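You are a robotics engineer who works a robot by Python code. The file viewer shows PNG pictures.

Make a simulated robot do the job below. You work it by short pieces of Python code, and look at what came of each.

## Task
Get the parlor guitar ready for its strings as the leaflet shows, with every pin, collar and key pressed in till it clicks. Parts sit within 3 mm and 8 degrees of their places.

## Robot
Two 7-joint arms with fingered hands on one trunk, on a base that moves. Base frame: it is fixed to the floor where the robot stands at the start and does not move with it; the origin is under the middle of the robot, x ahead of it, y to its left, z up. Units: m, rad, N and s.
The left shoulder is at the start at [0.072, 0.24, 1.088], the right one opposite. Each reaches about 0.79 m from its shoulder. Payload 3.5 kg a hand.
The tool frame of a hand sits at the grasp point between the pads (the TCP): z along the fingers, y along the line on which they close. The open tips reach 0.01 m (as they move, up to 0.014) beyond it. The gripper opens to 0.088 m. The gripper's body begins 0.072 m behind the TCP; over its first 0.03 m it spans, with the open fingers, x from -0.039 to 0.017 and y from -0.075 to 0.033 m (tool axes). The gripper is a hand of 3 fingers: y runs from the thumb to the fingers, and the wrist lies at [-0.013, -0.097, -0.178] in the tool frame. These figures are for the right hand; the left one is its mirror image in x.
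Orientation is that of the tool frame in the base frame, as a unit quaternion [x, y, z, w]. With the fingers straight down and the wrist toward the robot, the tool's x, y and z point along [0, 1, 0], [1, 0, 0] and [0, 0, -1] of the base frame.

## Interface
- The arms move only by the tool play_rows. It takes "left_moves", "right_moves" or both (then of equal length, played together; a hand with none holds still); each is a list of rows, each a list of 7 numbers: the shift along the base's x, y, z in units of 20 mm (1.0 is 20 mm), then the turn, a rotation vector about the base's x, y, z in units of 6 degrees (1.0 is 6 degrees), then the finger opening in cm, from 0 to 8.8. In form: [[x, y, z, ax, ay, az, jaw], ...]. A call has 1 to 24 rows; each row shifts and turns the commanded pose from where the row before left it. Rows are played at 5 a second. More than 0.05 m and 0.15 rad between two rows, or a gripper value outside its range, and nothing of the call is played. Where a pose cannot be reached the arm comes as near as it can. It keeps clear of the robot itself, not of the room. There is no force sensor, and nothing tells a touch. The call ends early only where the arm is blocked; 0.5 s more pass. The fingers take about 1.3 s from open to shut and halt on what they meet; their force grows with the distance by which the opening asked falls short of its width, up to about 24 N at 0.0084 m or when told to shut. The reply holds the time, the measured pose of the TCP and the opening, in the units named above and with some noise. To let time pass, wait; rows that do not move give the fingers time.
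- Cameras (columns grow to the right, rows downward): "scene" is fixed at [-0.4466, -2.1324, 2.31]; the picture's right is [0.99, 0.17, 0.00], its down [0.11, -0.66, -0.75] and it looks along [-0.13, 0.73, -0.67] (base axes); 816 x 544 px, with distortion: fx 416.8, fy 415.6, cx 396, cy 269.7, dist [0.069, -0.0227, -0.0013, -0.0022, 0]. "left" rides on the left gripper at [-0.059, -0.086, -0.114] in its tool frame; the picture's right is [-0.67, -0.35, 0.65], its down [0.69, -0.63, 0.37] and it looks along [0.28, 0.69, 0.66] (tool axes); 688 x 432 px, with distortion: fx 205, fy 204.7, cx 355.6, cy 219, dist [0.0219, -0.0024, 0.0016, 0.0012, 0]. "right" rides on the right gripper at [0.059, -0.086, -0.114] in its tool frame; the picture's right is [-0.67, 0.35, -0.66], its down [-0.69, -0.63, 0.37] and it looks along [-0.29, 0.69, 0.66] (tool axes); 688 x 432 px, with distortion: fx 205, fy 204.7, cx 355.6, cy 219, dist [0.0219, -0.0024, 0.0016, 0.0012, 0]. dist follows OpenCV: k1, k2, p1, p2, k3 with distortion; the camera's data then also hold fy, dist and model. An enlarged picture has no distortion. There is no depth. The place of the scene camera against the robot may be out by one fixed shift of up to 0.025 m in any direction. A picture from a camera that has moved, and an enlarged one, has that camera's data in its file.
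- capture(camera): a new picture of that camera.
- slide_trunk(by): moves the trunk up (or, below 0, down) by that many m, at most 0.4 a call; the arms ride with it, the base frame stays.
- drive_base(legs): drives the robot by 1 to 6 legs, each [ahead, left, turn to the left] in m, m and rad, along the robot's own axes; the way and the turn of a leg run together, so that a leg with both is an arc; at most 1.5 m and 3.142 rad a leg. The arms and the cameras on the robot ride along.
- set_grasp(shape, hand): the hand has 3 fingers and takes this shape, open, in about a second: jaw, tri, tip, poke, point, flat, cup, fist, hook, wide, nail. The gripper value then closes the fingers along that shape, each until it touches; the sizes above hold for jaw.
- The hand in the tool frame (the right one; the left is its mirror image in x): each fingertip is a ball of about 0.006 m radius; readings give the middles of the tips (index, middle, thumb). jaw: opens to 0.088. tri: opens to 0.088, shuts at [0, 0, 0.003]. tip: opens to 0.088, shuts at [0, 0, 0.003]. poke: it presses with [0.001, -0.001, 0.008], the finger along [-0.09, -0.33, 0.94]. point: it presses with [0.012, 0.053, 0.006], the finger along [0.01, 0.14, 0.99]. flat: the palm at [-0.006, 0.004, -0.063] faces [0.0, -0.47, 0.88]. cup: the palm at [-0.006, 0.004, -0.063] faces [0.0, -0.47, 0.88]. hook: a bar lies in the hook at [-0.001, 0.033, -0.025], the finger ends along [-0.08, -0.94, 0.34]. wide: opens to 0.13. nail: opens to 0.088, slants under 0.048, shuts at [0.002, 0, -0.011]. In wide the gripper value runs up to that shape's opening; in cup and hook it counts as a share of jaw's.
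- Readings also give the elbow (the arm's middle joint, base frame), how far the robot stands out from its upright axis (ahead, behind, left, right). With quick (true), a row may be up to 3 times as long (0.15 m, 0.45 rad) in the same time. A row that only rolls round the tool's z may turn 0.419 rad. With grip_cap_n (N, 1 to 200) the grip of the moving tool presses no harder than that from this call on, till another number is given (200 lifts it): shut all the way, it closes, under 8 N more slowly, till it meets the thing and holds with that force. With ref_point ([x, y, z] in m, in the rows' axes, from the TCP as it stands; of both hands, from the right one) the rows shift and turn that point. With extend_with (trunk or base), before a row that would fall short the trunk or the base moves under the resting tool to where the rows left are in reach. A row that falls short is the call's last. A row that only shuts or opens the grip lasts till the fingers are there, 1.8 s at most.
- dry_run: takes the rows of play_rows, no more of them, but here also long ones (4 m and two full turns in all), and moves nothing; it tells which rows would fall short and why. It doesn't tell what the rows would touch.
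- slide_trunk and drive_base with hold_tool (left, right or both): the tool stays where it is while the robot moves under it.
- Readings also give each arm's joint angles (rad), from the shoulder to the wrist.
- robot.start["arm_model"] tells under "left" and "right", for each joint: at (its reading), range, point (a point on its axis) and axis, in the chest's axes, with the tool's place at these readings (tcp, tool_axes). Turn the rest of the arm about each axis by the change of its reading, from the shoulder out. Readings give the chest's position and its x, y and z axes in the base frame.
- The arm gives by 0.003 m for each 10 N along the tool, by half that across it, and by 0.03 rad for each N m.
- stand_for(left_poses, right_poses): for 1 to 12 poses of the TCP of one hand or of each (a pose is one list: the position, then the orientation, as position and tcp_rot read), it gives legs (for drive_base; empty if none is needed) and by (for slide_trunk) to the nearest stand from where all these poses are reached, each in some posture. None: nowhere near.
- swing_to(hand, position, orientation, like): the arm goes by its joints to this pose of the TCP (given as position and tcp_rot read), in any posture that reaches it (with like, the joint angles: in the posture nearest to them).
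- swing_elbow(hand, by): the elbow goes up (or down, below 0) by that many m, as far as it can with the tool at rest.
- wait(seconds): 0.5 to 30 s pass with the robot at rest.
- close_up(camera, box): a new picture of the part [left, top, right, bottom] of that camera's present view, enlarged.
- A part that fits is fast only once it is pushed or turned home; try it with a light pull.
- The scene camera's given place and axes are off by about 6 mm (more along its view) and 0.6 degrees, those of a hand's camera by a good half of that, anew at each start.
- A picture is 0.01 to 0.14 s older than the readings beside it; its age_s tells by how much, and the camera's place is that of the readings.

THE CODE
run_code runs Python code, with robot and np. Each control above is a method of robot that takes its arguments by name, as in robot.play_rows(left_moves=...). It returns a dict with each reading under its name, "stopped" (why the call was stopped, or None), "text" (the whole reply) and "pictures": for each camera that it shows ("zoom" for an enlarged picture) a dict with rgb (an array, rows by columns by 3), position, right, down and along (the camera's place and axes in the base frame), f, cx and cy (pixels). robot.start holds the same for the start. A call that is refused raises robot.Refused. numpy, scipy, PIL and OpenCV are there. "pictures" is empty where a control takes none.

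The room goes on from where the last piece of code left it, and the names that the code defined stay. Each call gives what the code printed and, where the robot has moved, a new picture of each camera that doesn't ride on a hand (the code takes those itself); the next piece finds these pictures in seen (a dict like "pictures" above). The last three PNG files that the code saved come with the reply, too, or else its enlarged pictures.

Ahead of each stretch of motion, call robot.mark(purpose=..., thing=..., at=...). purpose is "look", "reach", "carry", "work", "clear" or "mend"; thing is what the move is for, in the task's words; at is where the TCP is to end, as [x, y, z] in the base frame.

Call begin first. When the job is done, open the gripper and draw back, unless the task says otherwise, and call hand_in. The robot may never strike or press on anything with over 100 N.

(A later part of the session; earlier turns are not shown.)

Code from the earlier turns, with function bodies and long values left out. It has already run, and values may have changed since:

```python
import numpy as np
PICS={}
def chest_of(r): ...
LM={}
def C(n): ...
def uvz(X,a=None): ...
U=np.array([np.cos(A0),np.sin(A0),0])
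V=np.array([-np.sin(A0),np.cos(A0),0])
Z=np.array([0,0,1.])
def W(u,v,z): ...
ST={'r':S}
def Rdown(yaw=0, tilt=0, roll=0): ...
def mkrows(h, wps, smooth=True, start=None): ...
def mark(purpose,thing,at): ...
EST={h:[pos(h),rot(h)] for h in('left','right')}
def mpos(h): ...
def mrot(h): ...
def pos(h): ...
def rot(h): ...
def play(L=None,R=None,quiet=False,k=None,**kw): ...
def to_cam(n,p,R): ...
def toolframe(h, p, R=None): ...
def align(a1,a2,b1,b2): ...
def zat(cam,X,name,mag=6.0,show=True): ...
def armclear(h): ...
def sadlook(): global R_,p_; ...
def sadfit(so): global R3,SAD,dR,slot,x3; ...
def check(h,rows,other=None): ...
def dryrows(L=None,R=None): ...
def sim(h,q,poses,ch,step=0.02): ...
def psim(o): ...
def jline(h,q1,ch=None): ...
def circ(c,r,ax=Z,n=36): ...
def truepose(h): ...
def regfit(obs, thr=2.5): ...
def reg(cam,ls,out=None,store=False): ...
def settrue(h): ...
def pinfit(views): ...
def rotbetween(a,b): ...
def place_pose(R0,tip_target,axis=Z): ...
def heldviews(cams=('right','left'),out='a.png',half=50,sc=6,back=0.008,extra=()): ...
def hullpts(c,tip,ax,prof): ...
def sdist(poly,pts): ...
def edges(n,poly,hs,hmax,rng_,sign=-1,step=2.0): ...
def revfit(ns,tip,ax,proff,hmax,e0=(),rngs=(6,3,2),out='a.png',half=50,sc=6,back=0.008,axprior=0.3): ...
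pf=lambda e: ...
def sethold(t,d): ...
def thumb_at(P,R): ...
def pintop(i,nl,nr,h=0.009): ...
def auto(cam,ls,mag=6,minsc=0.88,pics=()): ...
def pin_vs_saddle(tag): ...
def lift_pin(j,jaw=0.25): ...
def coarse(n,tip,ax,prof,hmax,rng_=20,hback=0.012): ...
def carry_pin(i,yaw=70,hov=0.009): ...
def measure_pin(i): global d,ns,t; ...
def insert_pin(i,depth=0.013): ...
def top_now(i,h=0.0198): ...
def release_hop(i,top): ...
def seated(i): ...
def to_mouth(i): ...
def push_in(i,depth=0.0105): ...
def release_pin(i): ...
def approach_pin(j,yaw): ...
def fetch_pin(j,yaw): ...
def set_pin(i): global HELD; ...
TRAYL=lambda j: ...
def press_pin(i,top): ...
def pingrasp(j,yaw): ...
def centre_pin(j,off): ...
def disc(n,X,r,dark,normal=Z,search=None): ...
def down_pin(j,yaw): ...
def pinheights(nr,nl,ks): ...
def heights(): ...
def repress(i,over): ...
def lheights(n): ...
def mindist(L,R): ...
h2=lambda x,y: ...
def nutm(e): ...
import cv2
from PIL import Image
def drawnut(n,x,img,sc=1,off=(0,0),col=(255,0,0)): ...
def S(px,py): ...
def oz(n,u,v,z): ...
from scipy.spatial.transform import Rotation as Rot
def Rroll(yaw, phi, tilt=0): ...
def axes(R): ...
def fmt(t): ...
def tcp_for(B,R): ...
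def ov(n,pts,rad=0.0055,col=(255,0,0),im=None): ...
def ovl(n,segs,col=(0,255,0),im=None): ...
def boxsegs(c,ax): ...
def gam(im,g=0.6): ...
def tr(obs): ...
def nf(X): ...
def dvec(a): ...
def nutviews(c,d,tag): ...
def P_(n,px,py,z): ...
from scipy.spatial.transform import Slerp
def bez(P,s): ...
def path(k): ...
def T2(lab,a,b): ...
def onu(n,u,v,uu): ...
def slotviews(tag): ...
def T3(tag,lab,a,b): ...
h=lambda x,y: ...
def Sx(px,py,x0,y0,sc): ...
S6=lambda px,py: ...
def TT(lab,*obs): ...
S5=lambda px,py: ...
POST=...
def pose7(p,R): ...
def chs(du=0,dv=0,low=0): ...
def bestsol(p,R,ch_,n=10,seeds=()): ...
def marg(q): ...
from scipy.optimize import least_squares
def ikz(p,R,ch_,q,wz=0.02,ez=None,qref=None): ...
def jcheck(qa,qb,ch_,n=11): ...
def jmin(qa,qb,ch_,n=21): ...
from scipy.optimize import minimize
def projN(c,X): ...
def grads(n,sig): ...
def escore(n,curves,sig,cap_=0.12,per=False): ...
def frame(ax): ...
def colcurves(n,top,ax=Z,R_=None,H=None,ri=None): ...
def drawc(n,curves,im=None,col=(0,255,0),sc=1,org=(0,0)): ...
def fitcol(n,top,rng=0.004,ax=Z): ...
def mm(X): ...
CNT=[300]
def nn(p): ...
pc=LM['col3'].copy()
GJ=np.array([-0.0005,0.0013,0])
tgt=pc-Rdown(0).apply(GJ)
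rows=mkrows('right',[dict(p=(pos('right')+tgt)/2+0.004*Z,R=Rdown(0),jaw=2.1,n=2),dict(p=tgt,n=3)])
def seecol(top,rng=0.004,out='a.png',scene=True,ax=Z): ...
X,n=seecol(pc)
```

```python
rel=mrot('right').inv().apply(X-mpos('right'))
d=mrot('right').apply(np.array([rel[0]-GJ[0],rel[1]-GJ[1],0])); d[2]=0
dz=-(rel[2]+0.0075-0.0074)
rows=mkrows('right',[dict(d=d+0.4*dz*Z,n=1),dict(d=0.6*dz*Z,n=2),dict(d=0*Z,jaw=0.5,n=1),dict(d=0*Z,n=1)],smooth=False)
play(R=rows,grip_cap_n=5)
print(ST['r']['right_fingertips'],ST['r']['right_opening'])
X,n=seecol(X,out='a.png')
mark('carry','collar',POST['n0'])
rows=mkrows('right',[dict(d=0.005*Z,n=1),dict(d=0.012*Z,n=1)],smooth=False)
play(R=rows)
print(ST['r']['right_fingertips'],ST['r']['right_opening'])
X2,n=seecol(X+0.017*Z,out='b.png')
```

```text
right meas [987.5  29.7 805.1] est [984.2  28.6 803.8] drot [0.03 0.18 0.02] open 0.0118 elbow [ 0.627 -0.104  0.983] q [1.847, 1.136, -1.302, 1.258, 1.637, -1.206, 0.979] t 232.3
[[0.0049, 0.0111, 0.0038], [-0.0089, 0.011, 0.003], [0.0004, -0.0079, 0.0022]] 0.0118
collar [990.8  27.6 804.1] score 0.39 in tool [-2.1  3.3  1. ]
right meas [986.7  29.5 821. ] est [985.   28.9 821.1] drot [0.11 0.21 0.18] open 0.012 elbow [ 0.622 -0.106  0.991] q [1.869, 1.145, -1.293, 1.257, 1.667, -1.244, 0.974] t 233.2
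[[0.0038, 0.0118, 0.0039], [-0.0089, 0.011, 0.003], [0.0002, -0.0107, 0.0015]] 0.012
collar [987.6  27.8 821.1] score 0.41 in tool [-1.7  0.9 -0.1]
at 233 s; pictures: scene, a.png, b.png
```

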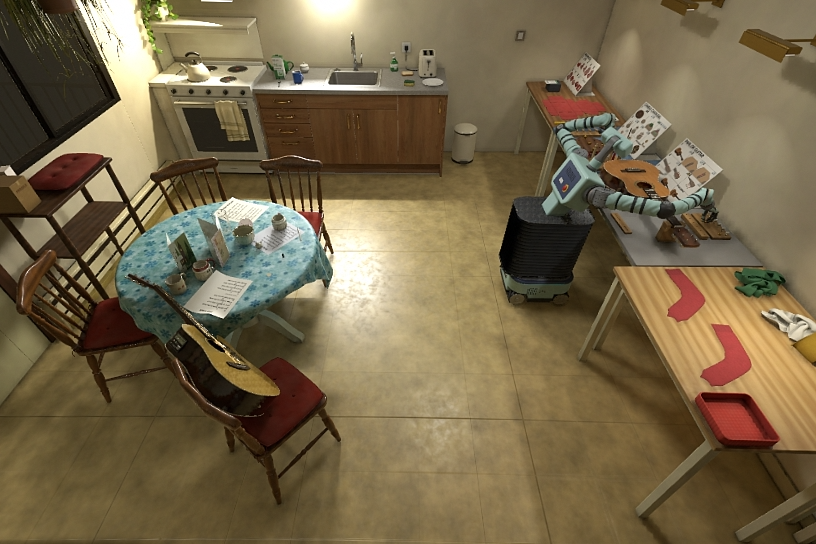

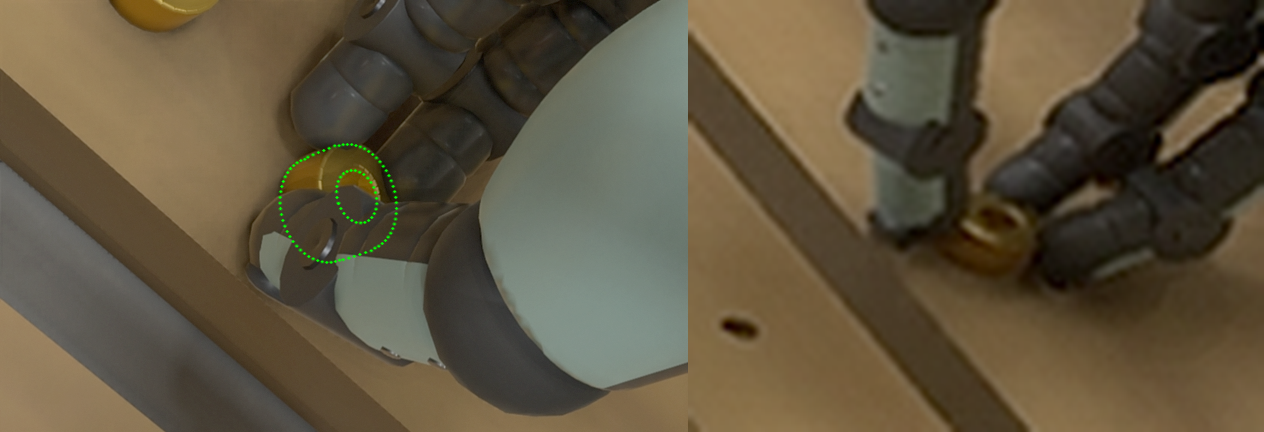

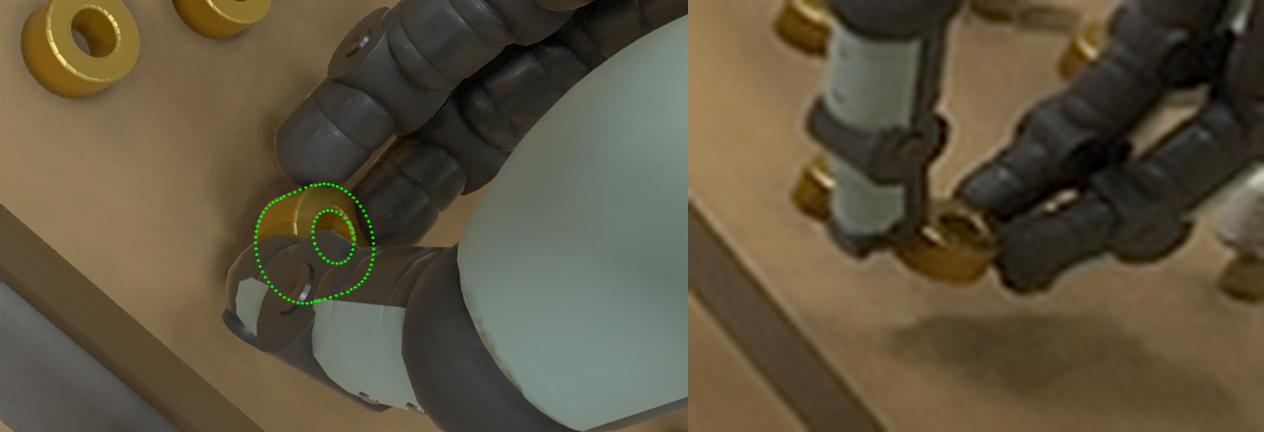

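```python
def pair(X,out='a.png',hr=75,hs=16,curv=None,names=None):
    if names is None:
        n=nn('r'); zat('right',X,n,mag=6,show=False); m=nn('s'); zat('scene',X,m,show=False)
    else: n,m=names
    T_=[]
    for k,h_ in ((n,hr),(m,hs)):
        uv=projN(C(k),X); a,b=int(round(uv[0]))-h_,int(round(uv[1]))-h_
        im=np.array(Image.fromarray(gam(PICS[k]['rgb'],0.6)).crop((a,b,a+2*h_,b+2*h_)).resize((720,720),Image.BICUBIC))
        if curv is not None: im=drawc(k,curv(k),im,sc=360/h_,org=(a,b))
        T_.append(im)
    Image.fromarray(np.hstack(T_)).save(out)
    return n,m
names=pair(X2-0.003*Z)
```

```text
at 233 s; pictures: a.png
```

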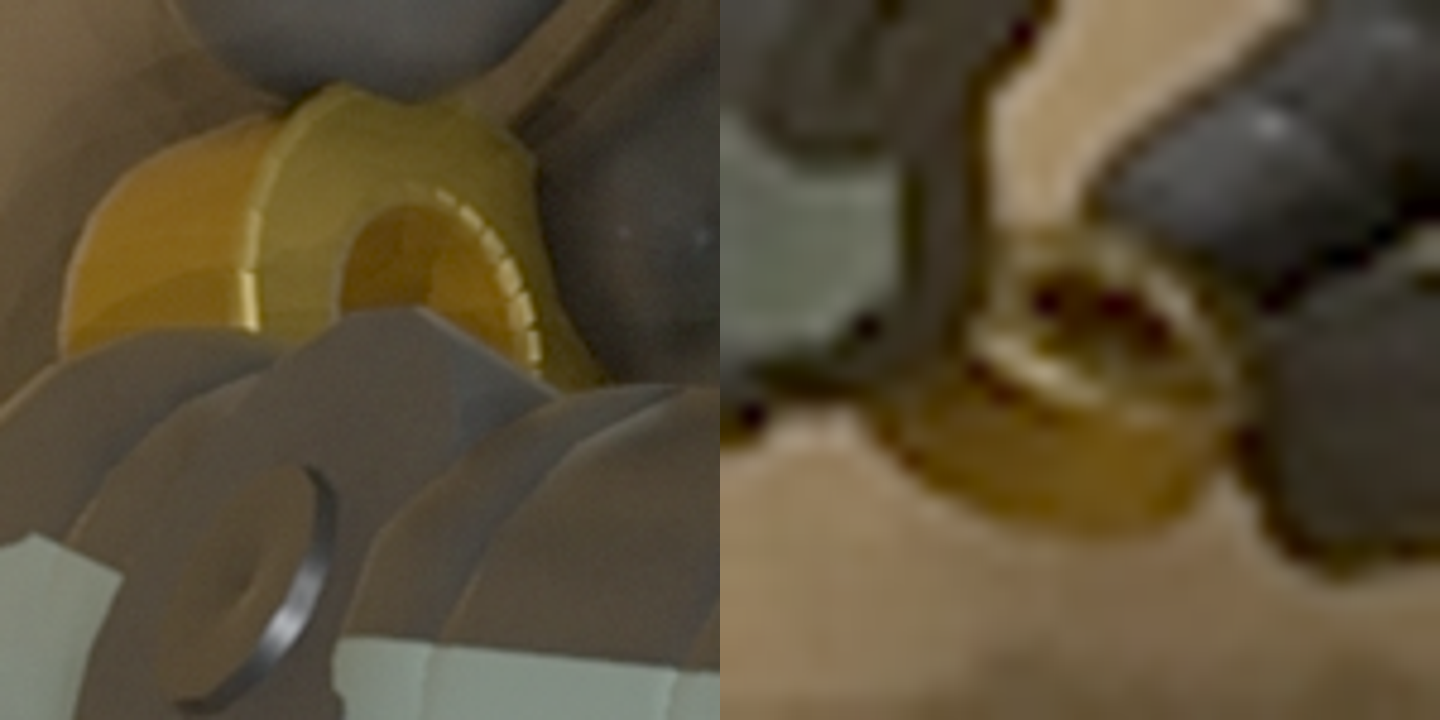

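```python
def disp2pic(k,X,h_,px,py):
    uv=projN(C(k),X); a,b=int(round(uv[0]))-h_,int(round(uv[1]))-h_; sc=360/h_
    return np.array([a+(px+0.5)/sc-0.5,b+(py+0.5)/sc-0.5])
def ringfit(items,top0,prior=1e-3,ax0=Z):
    # items: (pic, r, h, pts, weight)
    aa=np.linspace(0,2*np.pi,361)
    def geo(x):
        ax=Rot.from_rotvec(x[3]*U+x[4]*V).apply(ax0); return top0+0.001*(x[0]*U+x[1]*V+x[2]*Z),ax
    def f(x):
        top,ax=geo(x); e1,e2=frame(ax); out=[]
        for k,r_,h_,pts,w in items:
            p=projN(C(k),top-h_*ax+r_*(np.cos(aa)[:,None]*e1+np.sin(aa)[:,None]*e2))
            for q in pts:
                d=np.linalg.norm(p-q,axis=1); i=int(np.argmin(d[:-1])); t=p[i+1]-p[i]; t/=np.linalg.norm(t)
                out.append(w*((q-p[i])[0]*t[1]-(q-p[i])[1]*t[0]))
        return np.r_[out,prior*x]
    s=least_squares(f,np.zeros(5),diff_step=None,x_scale=[1,1,1,0.1,0.1],method='trf',jac='3-point')
    top,ax=geo(s.x); return top,ax,np.sqrt(np.mean(s.fun**2))
Xc=X2-0.003*Z; n,m=names
H_=lambda L:[disp2pic(n,Xc,75,*p) for p in L]; S_=lambda L:[disp2pic(m,Xc,16,p[0]-720,p[1]) for p in L]
items=[(n,0.00685,0.0002,H_([(250,320),(250,250),(262,190),(285,140),(320,100)]),1),
(n,0.0069,0.0073,H_([(63,340),(70,270),(90,215),(125,172),(175,143)]),1),
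(n,0.0034,0.0002,H_([(410,203),(455,215),(495,260),(520,320),(335,300),(350,240)]),1),
(m,0.0069,0.0073,S_([(900,440),(950,500),(1020,528),(1090,537),(1170,522)]),2),
(m,0.00685,0.0002,S_([(985,335),(1030,375),(1085,402),(1150,415),(1215,400)]),2)]
top,ax,rms=ringfit(items,X2)
print(mm(top),np.round(uvz(ax),3),rms,'tilt',np.degrees(np.arccos(ax[2])),'tool',np.round(mrot('right').inv().apply(top-mpos('right'))*1000,1))
pair(Xc,curv=lambda k:colcurves(k,top,ax),names=names)
```

```text
[988.   27.7 820.9] [ 0.029 -0.074  0.997] 0.6543123764694659 tilt 4.538707235479971 tool [-1.9  1.3  0.1]
at 233 s; pictures: a.png
```

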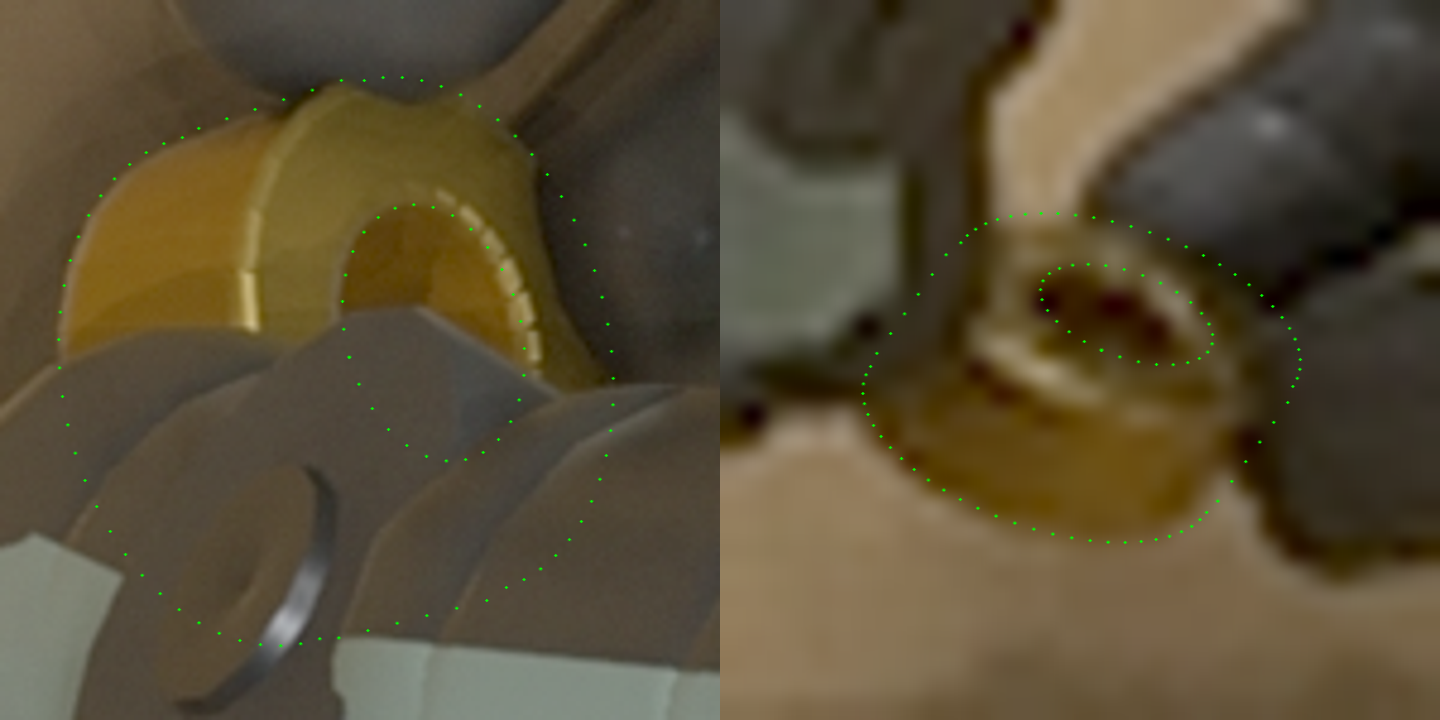

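```python
HREL=mrot('right').inv().apply(top-mpos('right')); print(HREL)
def hover_tcp(post,rel,R,gap=0.004): return post+(gap+0.0075)*Z-R.apply(rel)
def carryrows(tgt,R,n=None):
    p0=pos('right'); ctrl=[p0,p0+0.075*Z-0.01*U,tgt+0.06*Z+0.3*(p0-tgt)*np.array([1,1,0]),tgt+0.03*Z,tgt]
    N=n or 14
    ss=np.linspace(0,1,N+1)[1:]; ss=ss*ss*(3-2*ss)*0.6+ss*0.4
    sl_=Slerp([0,1],Rot.concatenate([rot('right'),R]))
    P=[(bez(ctrl,s),sl_(s)) for s in ss]
    return mkrows('right',[dict(p=p,R=R_,n=1) for p,R_ in P],smooth=False),P
tgt=hover_tcp(POST['f0'],HREL,Rdown(0))
rows,P=carryrows(tgt,Rdown(0))
q0=np.array(ST['r']['right_joint angles']); ch=chest_of(ST['r'])
psim(sim('right',q0,P[1::3]+[P[-1]],ch)); print(np.abs(np.array(rows)[:,:3]).max(), dryrows(None,rows))
play(R=rows); print(ST['r']['right_opening'],armclear('right'))
Xc=mpos('right')+mrot('right').apply(HREL)-0.010*Z
names=pair(Xc,hr=150,hs=26)
```

```text
[-0.0019  0.0013  0.0001]
  err   0.2 clr   48 upper/head     margin 1.06 minq6 1.27 q [ 1.91  1.18 -1.29  1.29  1.71 -1.3   0.99] elbow [ 0.62 -0.11  1.  ]
  err   0.0 clr   62 upper/head     margin 0.99 minq6 1.32 q [ 1.96  1.46 -1.24  1.52  1.87 -1.42  0.98] elbow [ 0.56 -0.17  1.03]
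  err   0.0 clr   74 thumb/head     margin 0.72 minq6 1.43 q [ 1.96  1.85 -1.19  1.72  2.07 -1.46  0.82] elbow [ 0.45 -0.21  1.05]
  err   0.0 clr   62 thumb/head     margin 0.48 minq6 1.38 q [ 1.92  2.08 -1.24  1.8   2.17 -1.38  0.63] elbow [ 0.38 -0.22  1.05]
  err   0.2 clr   45 thumb/head     margin 0.43 minq6 1.30 q [ 1.91  2.14 -1.29  1.83  2.16 -1.3   0.57] elbow [ 0.37 -0.22  1.05]
  err   0.2 clr   45 thumb/head     margin 0.43 minq6 1.30 q [ 1.91  2.14 -1.29  1.83  2.16 -1.3   0.57] elbow [ 0.37 -0.22  1.05]
every row is in reach
1.752070249522636 True
right meas [ 745.9 -183.9  928.1] est [ 745.7 -183.6  928.3] drot [ 0.1   0.24 -0.08] open 0.0119 elbow [ 0.367 -0.22   1.046] q [1.953, 2.138, -1.312, 1.824, 2.173, -1.328, 0.567] t 236.5
0.0119 (np.float64(0.04737258371155252), 'thumb/head')
at 236 s; pictures: scene, a.png
```

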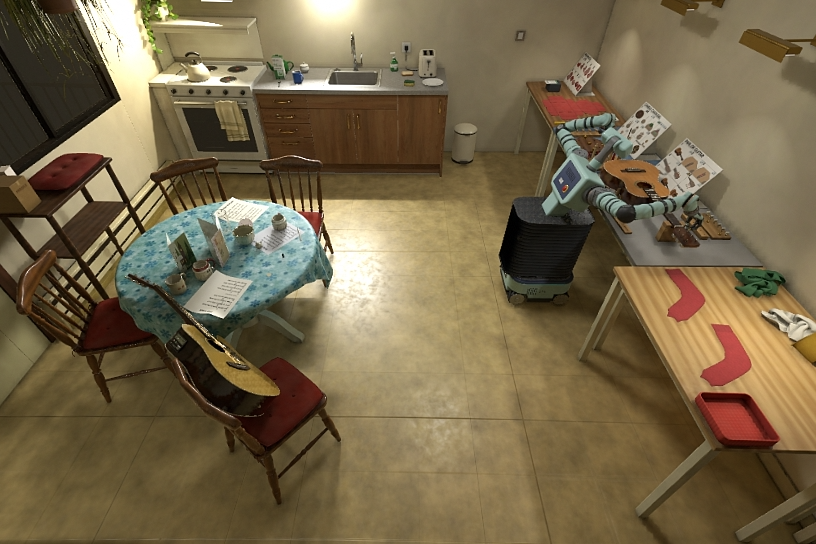

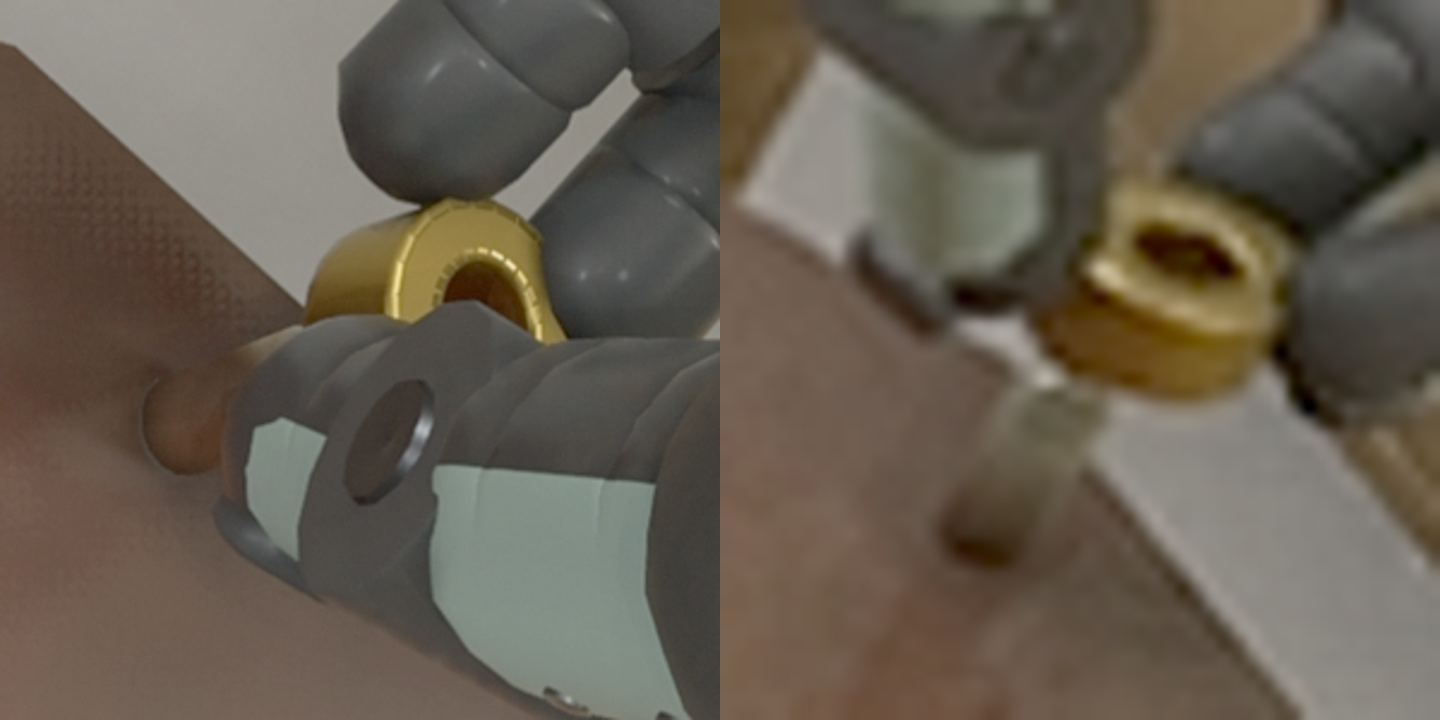

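```python
PR,PH,PT,PRT=0.0031,0.014,0.0023,0.0019
def postcurves(n,top,r_=None,H=None,T=None,rt=None,vis='all'):
    r_=PR if r_ is None else r_; H=PH if H is None else H; T=PT if T is None else T; rt=PRT if rt is None else rt
    e1,e2=frame(Z); d=np.array(C(n)['position'])-top; a0=np.arctan2(d@e2,d@e1)
    ring=lambda r,h,a:top-h*Z+r*(np.cos(a)[:,None]*e1+np.sin(a)[:,None]*e2)
    low=ring(r_,H,a0+np.linspace(-np.pi/2,np.pi/2,24))
    hs=np.linspace(T,H-0.0005,14)[:,None]
    s1=ring(r_,0,np.array([a0+np.pi/2]))-hs*Z; s2=ring(r_,0,np.array([a0-np.pi/2]))-hs*Z
    tp=ring(rt,0,a0+np.linspace(0.6*np.pi,1.4*np.pi,10))
    return [(low,1),(s1,1),(s2,1),(tp,1)] if vis=='all' else [(low,1),(s1,1),(s2,1)]
def nm(f,x0,step,maxfev=600):
    x0=np.array(x0,float); o=minimize(f,x0,method='Nelder-Mead',options=dict(initial_simplex=np.vstack([x0,x0+np.diag(step)]),xatol=0.02,fatol=1e-4,maxfev=maxfev)); return o.x,-o.fun
D3=lambda x:0.001*(x[0]*U+x[1]*V+x[2]*Z)
x=[0,0,3.1,14,2.3,1.9]
for sg in (3,1.5):
    x,s=nm(lambda x:-escore('r231',postcurves('r231',POST['n0']+D3([x[0],x[1],0]),*(np.array(x[2:])/1000)),sg,0.3),x,[.5,.5,.3,.5,.3,.3],1500); print(np.round(x,2),s)
def fitheld(names,top0,ax0=Z,tiltw=0.15):
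    n,m=names
    def geo(x): return top0+D3(x),Rot.from_rotvec(np.radians(5)*(x[3]*U+x[4]*V)).apply(ax0)
    def cv(k,top,ax):
        e1,e2=frame(ax); d=np.array(C(k)['position'])-top; a0=np.arctan2(d@e2,d@e1)
        a=a0+np.linspace(-np.pi/2,np.pi/2,24)
        return colcurves(k,top,ax)+[(top-0.0003*ax+0.0069*(np.cos(a)[:,None]*e1+np.sin(a)[:,None]*e2),0.7)]
    x=np.zeros(5)
    for sg,sg2 in ((3.5,1.3),(1.6,1.0)):
        def f(x):
            t,a=geo(x); return -(escore(n,cv(n,t,a),sg,0.35)+0.6*escore(m,cv(m,t,a),sg2,0.45))+0.002*tiltw*(x[3]**2+x[4]**2)
        x,s=nm(f,x,[.6,.6,.6,.6,.6])
    return (*geo(x),s)
def fitpost(names,top0):
    n,m=names; best_=None
    g=(-1.5,0,1.5)
    def f(x,sg,sg2):
        t=top0+D3(x); return -(escore(n,postcurves(n,t,vis='low')[:1],sg,0.3)+0.5*escore(n,postcurves(n,t,vis='low')[1:],sg,0.3)+escore(m,postcurves(m,t),sg2,0.35))
    st=sorted([(f([a,b,c],3.5,1.3),a,b,c) for a in g for b in g for c in (-1,0,1)])[:2]
    for s0 in st:
        x=np.array(s0[1:],float)
        for sg,sg2 in ((3.0,1.2),(1.6,1.0)): x,s=nm(lambda x:f(x,sg,sg2),x,[.5,.5,.5])
        if best_ is None or s>best_[1]: best_=(top0+D3(x),s)
    return best_
ax0=mrot('right').apply(Rdown(0).inv().apply(ax))
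ct,ca,s=fitheld(names,mpos('right')+mrot('right').apply(HREL),ax0); print('collar',mm(ct),np.round(uvz(ca),3),round(s,2))
pt,s=fitpost(names,POST['f0']); print('post',mm(pt),round(s,2))
print('post top - collar bottom centre',mm(pt-(ct-0.0075*ca)))
pair(Xc,hr=150,hs=26,curv=lambda k:colcurves(k,ct,ca)+postcurves(k,pt),names=names)
```

```text
[-0.41  0.64  2.96 14.43  2.81  1.17] 0.7089251790674851
[-0.34  0.41  2.98 14.41  3.2   1.15] 0.6704350726469858
collar [ 747.8 -186.7  927.7] [ 0.065 -0.049  0.997] 0.75
post [ 746.8 -185.4  916.6] 1.23
post top - collar bottom centre [-0.5  0.9 -3.7]
at 236 s; pictures: a.png
```

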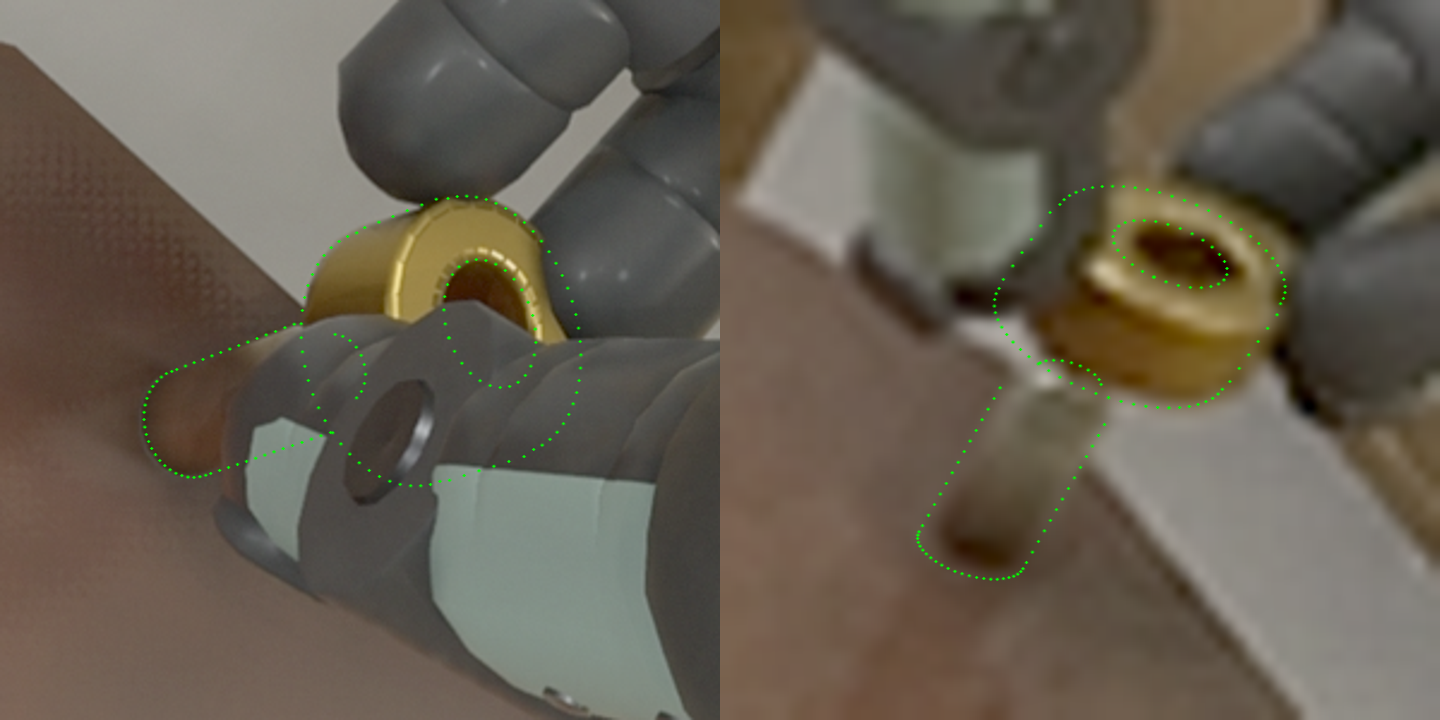

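```python
PR=0.003
e=pt-(ct-0.0075*ca); eh=e*np.array([1,1,0])
rows=mkrows('right',[dict(d=eh-0.002*Z,n=1),dict(d=-0.009*Z,n=3)],smooth=False)
play(R=rows); print(ST['r']['right_opening'],ST['r']['right_fingertips'])
Xc=POST['f0']-0.004*Z
names=pair(Xc,hr=150,hs=26)
```

```text
right meas [ 746.2 -182.8  915.9] est [ 745.3 -182.9  917.2] drot [0.03 0.07 0.14] open 0.0116 elbow [ 0.362 -0.217  1.047] q [1.937, 2.147, -1.332, 1.847, 2.15, -1.281, 0.557] t 237.7
0.0116 [[0.0052, 0.0115, 0.002], [-0.0094, 0.0108, 0.0038], [-0.0001, -0.0096, 0.0021]]
at 238 s; pictures: scene, a.png
```

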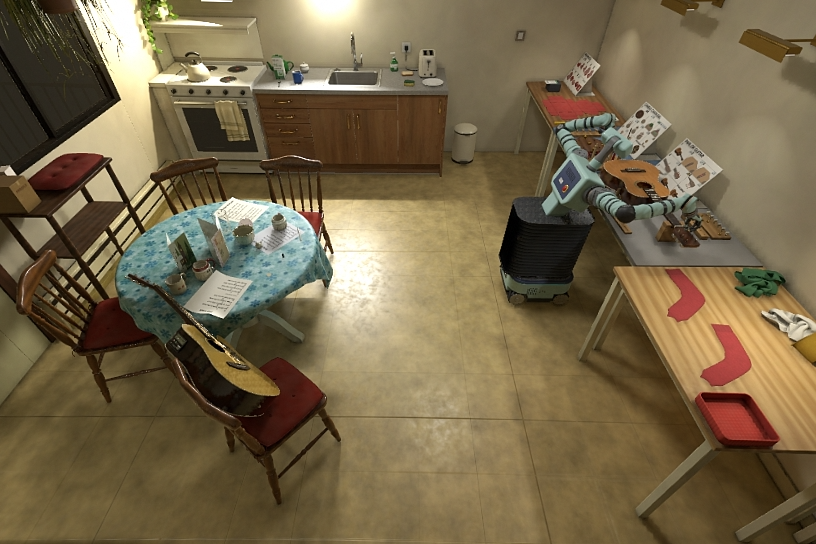

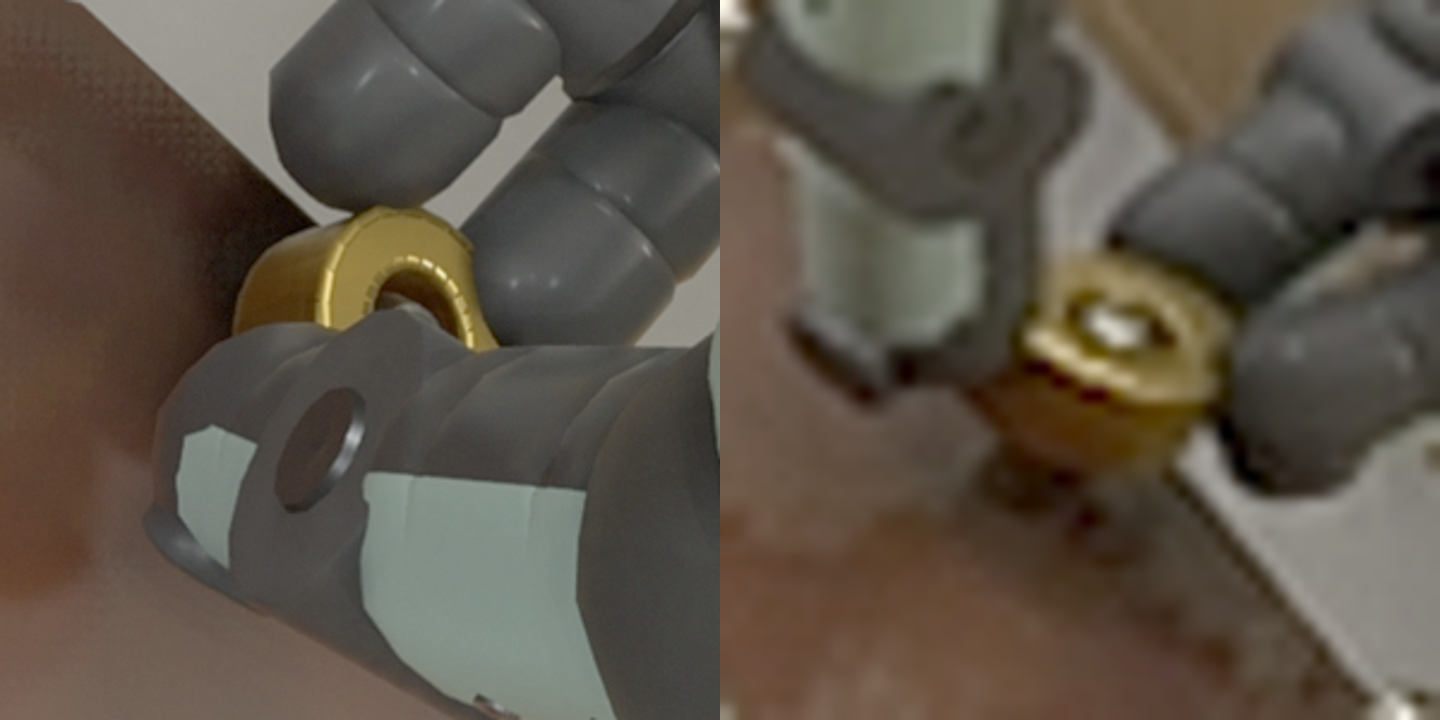

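```python
rows=mkrows('right',[dict(d=-0.007*Z,n=3)],smooth=False)
play(R=rows); print(ST['r']['right_opening'],ST['r']['right_fingertips'])
Xc=POST['f0']-0.007*Z
names=pair(Xc,hr=150,hs=26)
ct,ca,s=fitheld(names,POST['f0']-0.005*Z); print('collar',mm(ct),np.round(uvz(ca),3),round(s,2))
```

```text
right meas [ 746.1 -181.3  912.4] est [ 745.6 -182.8  909.8] drot [ 0.02  0.05 -0.06] open 0.0101 elbow [ 0.364 -0.22   1.044] q [1.929, 2.15, -1.344, 1.857, 2.136, -1.255, 0.553] t 238.8
0.0101 [[0.0052, 0.0115, 0.002], [-0.0094, 0.0108, 0.0038], [-0.001, -0.0101, 0.0025]]
collar [ 748.7 -185.1  911.4] [-0.059  0.042  0.997] 0.65
at 239 s; pictures: scene, a.png
```

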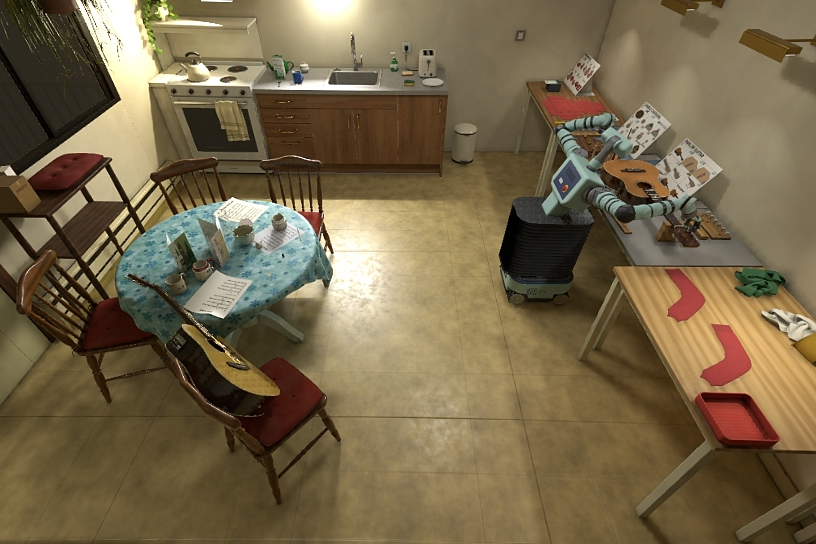

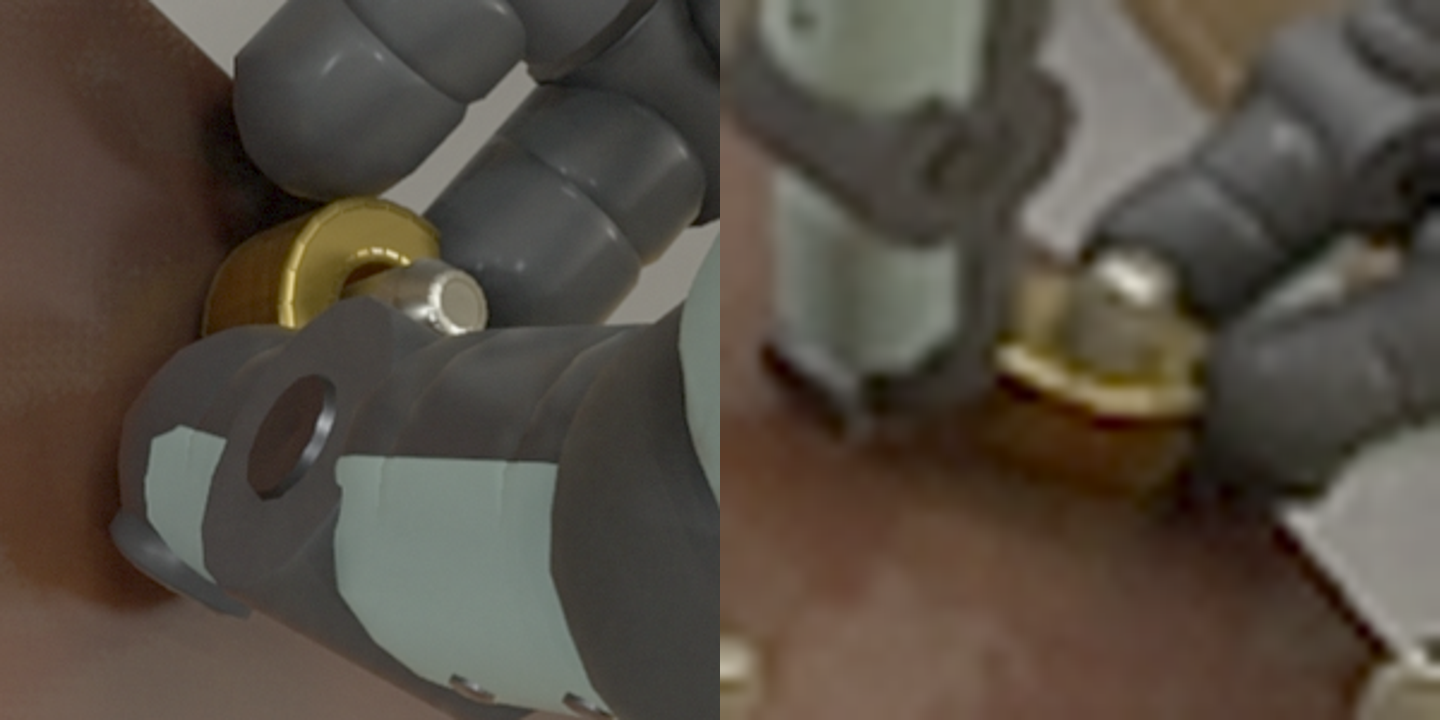

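```python
mark('work','collar',pos('right'))
z0=pos('right')[2]
rows=mkrows('right',[dict(d=0.001*Z,jaw=1.7,n=1),dict(d=(0.921-z0-0.001)*Z,n=1),dict(d=0*Z,jaw=0.1,n=1),dict(d=-0.004*Z,n=1),dict(d=-0.008*Z,n=2),dict(d=0*Z,n=1)],smooth=False)
play(R=rows,k=0); print(ST['r']['right_opening'],ST['r']['right_fingertips'])
names=pair(Xc,hr=150,hs=26)
zat('scene',W(0.724,-0.2,0.905),'s240',show=False)
A_=PICS['s230']['rgb'].astype(np.float32).mean(2); B_=PICS['s240']['rgb'].astype(np.float32).mean(2)
def shiftat(A_,B_,x,y,h_=14):
    t=A_[y-h_:y+h_,x-h_:x+h_]; s=B_[y-h_-8:y+h_+8,x-h_-8:x+h_+8]
    t=cv2.resize(t,None,fx=6,fy=6,interpolation=cv2.INTER_CUBIC); s=cv2.resize(s,None,fx=6,fy=6,interpolation=cv2.INTER_CUBIC)
    r_=cv2.matchTemplate(s,t,cv2.TM_CCOEFF_NORMED); _,mx,_,loc=cv2.minMaxLoc(r_); return np.round(np.array(loc)/6-8,2),round(mx,2)
print('headstock end',shiftat(A_,B_,392,338),'rest',shiftat(A_,B_,315,232))
```

```text
right meas [ 746.9 -183.5  916.3] est [ 745.7 -182.4  909. ] drot [-0.12 -0.68 -0.04] open 0.0 elbow [ 0.363 -0.218  1.044] q [1.92, 2.149, -1.33, 1.852, 2.135, -1.251, 0.55] t 241.2
0.0 [[0.005, 0.0022, 0.0032], [-0.0098, 0.0017, 0.0022], [-0.0007, -0.0051, 0.004]]
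headstock end (array([0.  , 0.17]), 0.95) rest (array([ 0.  , -0.33]), 0.96)
at 241 s; pictures: scene, a.png
```

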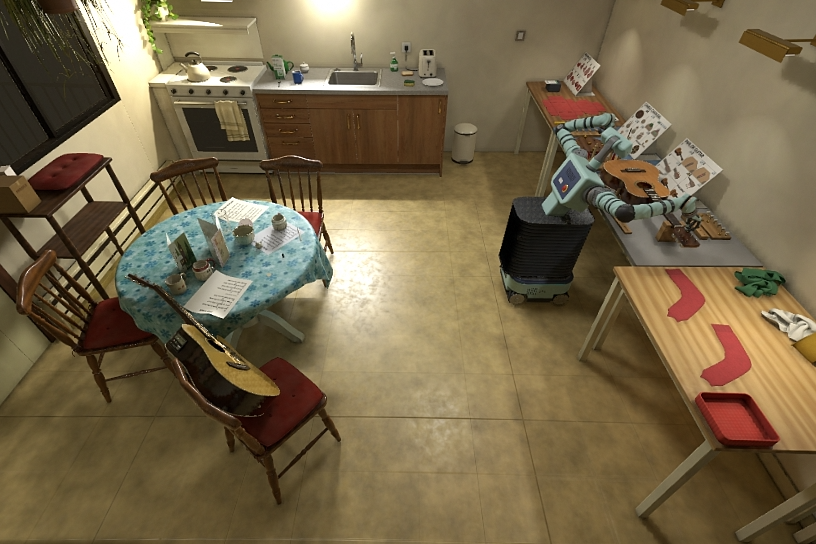

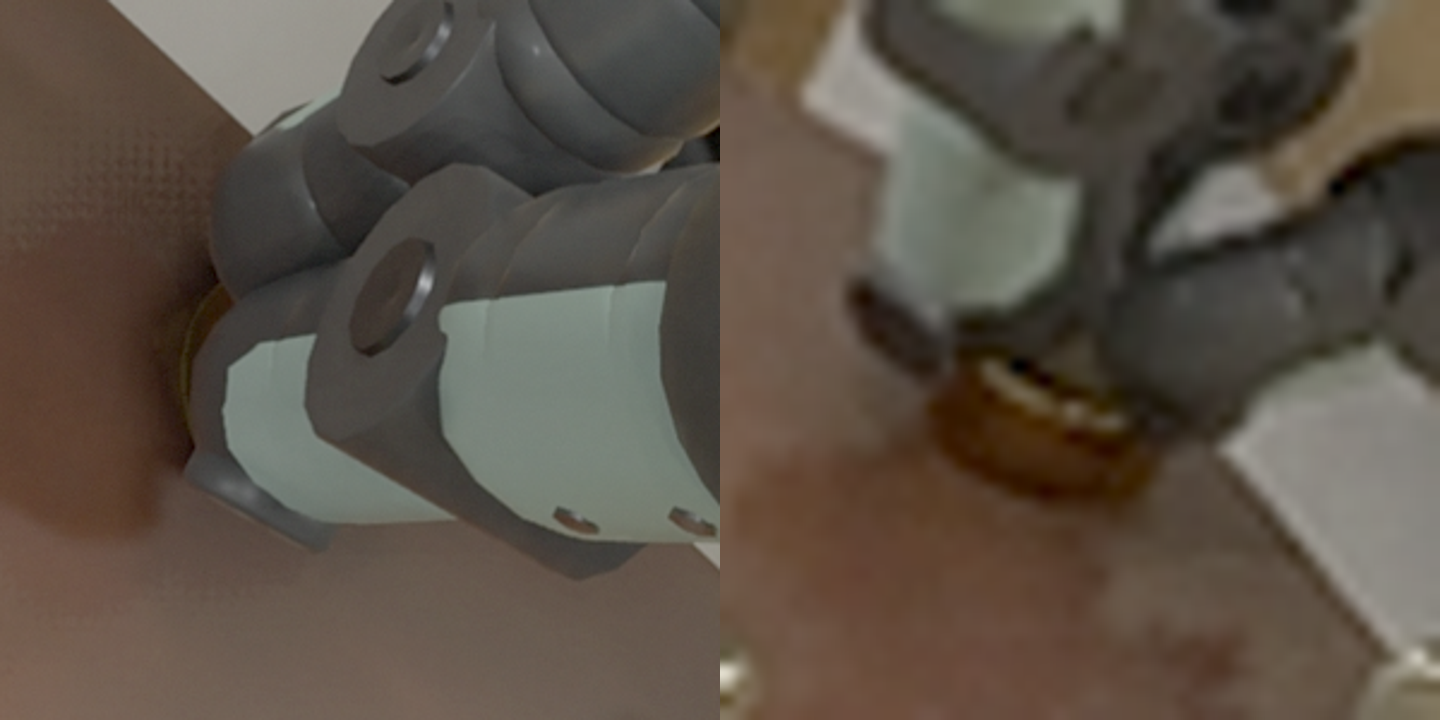

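```python
rows=mkrows('right',[dict(d=0.011*Z,n=1),dict(d=0*Z,jaw=1.9,n=1),dict(d=-0.005*Z,n=1)],smooth=False)
play(R=rows,k=0.3)
names=pair(Xc,hr=150,hs=26,out='a.png')
ct,ca,s=fitheld(names,POST['f0']-0.0065*Z); print('collar',mm(ct),np.round(uvz(ca),3),round(s,2))
rows=mkrows('right',[dict(d=-0.0048*Z,n=1),dict(d=0*Z,jaw=0.6,n=1),dict(d=0*Z,n=1),dict(d=0.004*Z,n=2)],smooth=False)
play(R=rows,k=0,grip_cap_n=4); print(ST['r']['right_opening'],ST['r']['right_fingertips'])
names=pair(Xc,hr=150,hs=26,out='b.png')
ct,ca,s=fitheld(names,POST['f0']-0.0065*Z); print('collar',mm(ct),np.round(uvz(ca),3),round(s,2))
```

```text
right meas [ 746.8 -181.9  916.4] est [ 745.7 -182.4  915. ] drot [-0.08 -0.2   0.12] open 0.0186 elbow [ 0.363 -0.22   1.045] q [1.915, 2.15, -1.319, 1.854, 2.143, -1.264, 0.557] t 242.6
collar [ 747.9 -184.4  909.7] [-0.004  0.027  1.   ] 0.77
right meas [ 746.4 -182.5  913.8] est [ 746.  -182.3  914.6] drot [-0.06 -0.14  0.08] open 0.009 elbow [ 0.363 -0.219  1.045] q [1.911, 2.154, -1.319, 1.855, 2.145, -1.258, 0.552] t 244.5
0.009 [[0.0051, 0.0087, 0.0028], [-0.0088, 0.011, 0.0028], [0.0015, -0.0091, 0.0019]]
collar [ 747.5 -185.4  910. ] [-0.002  0.041  0.999] 0.61
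at 244 s; pictures: scene, a.png, b.png
```

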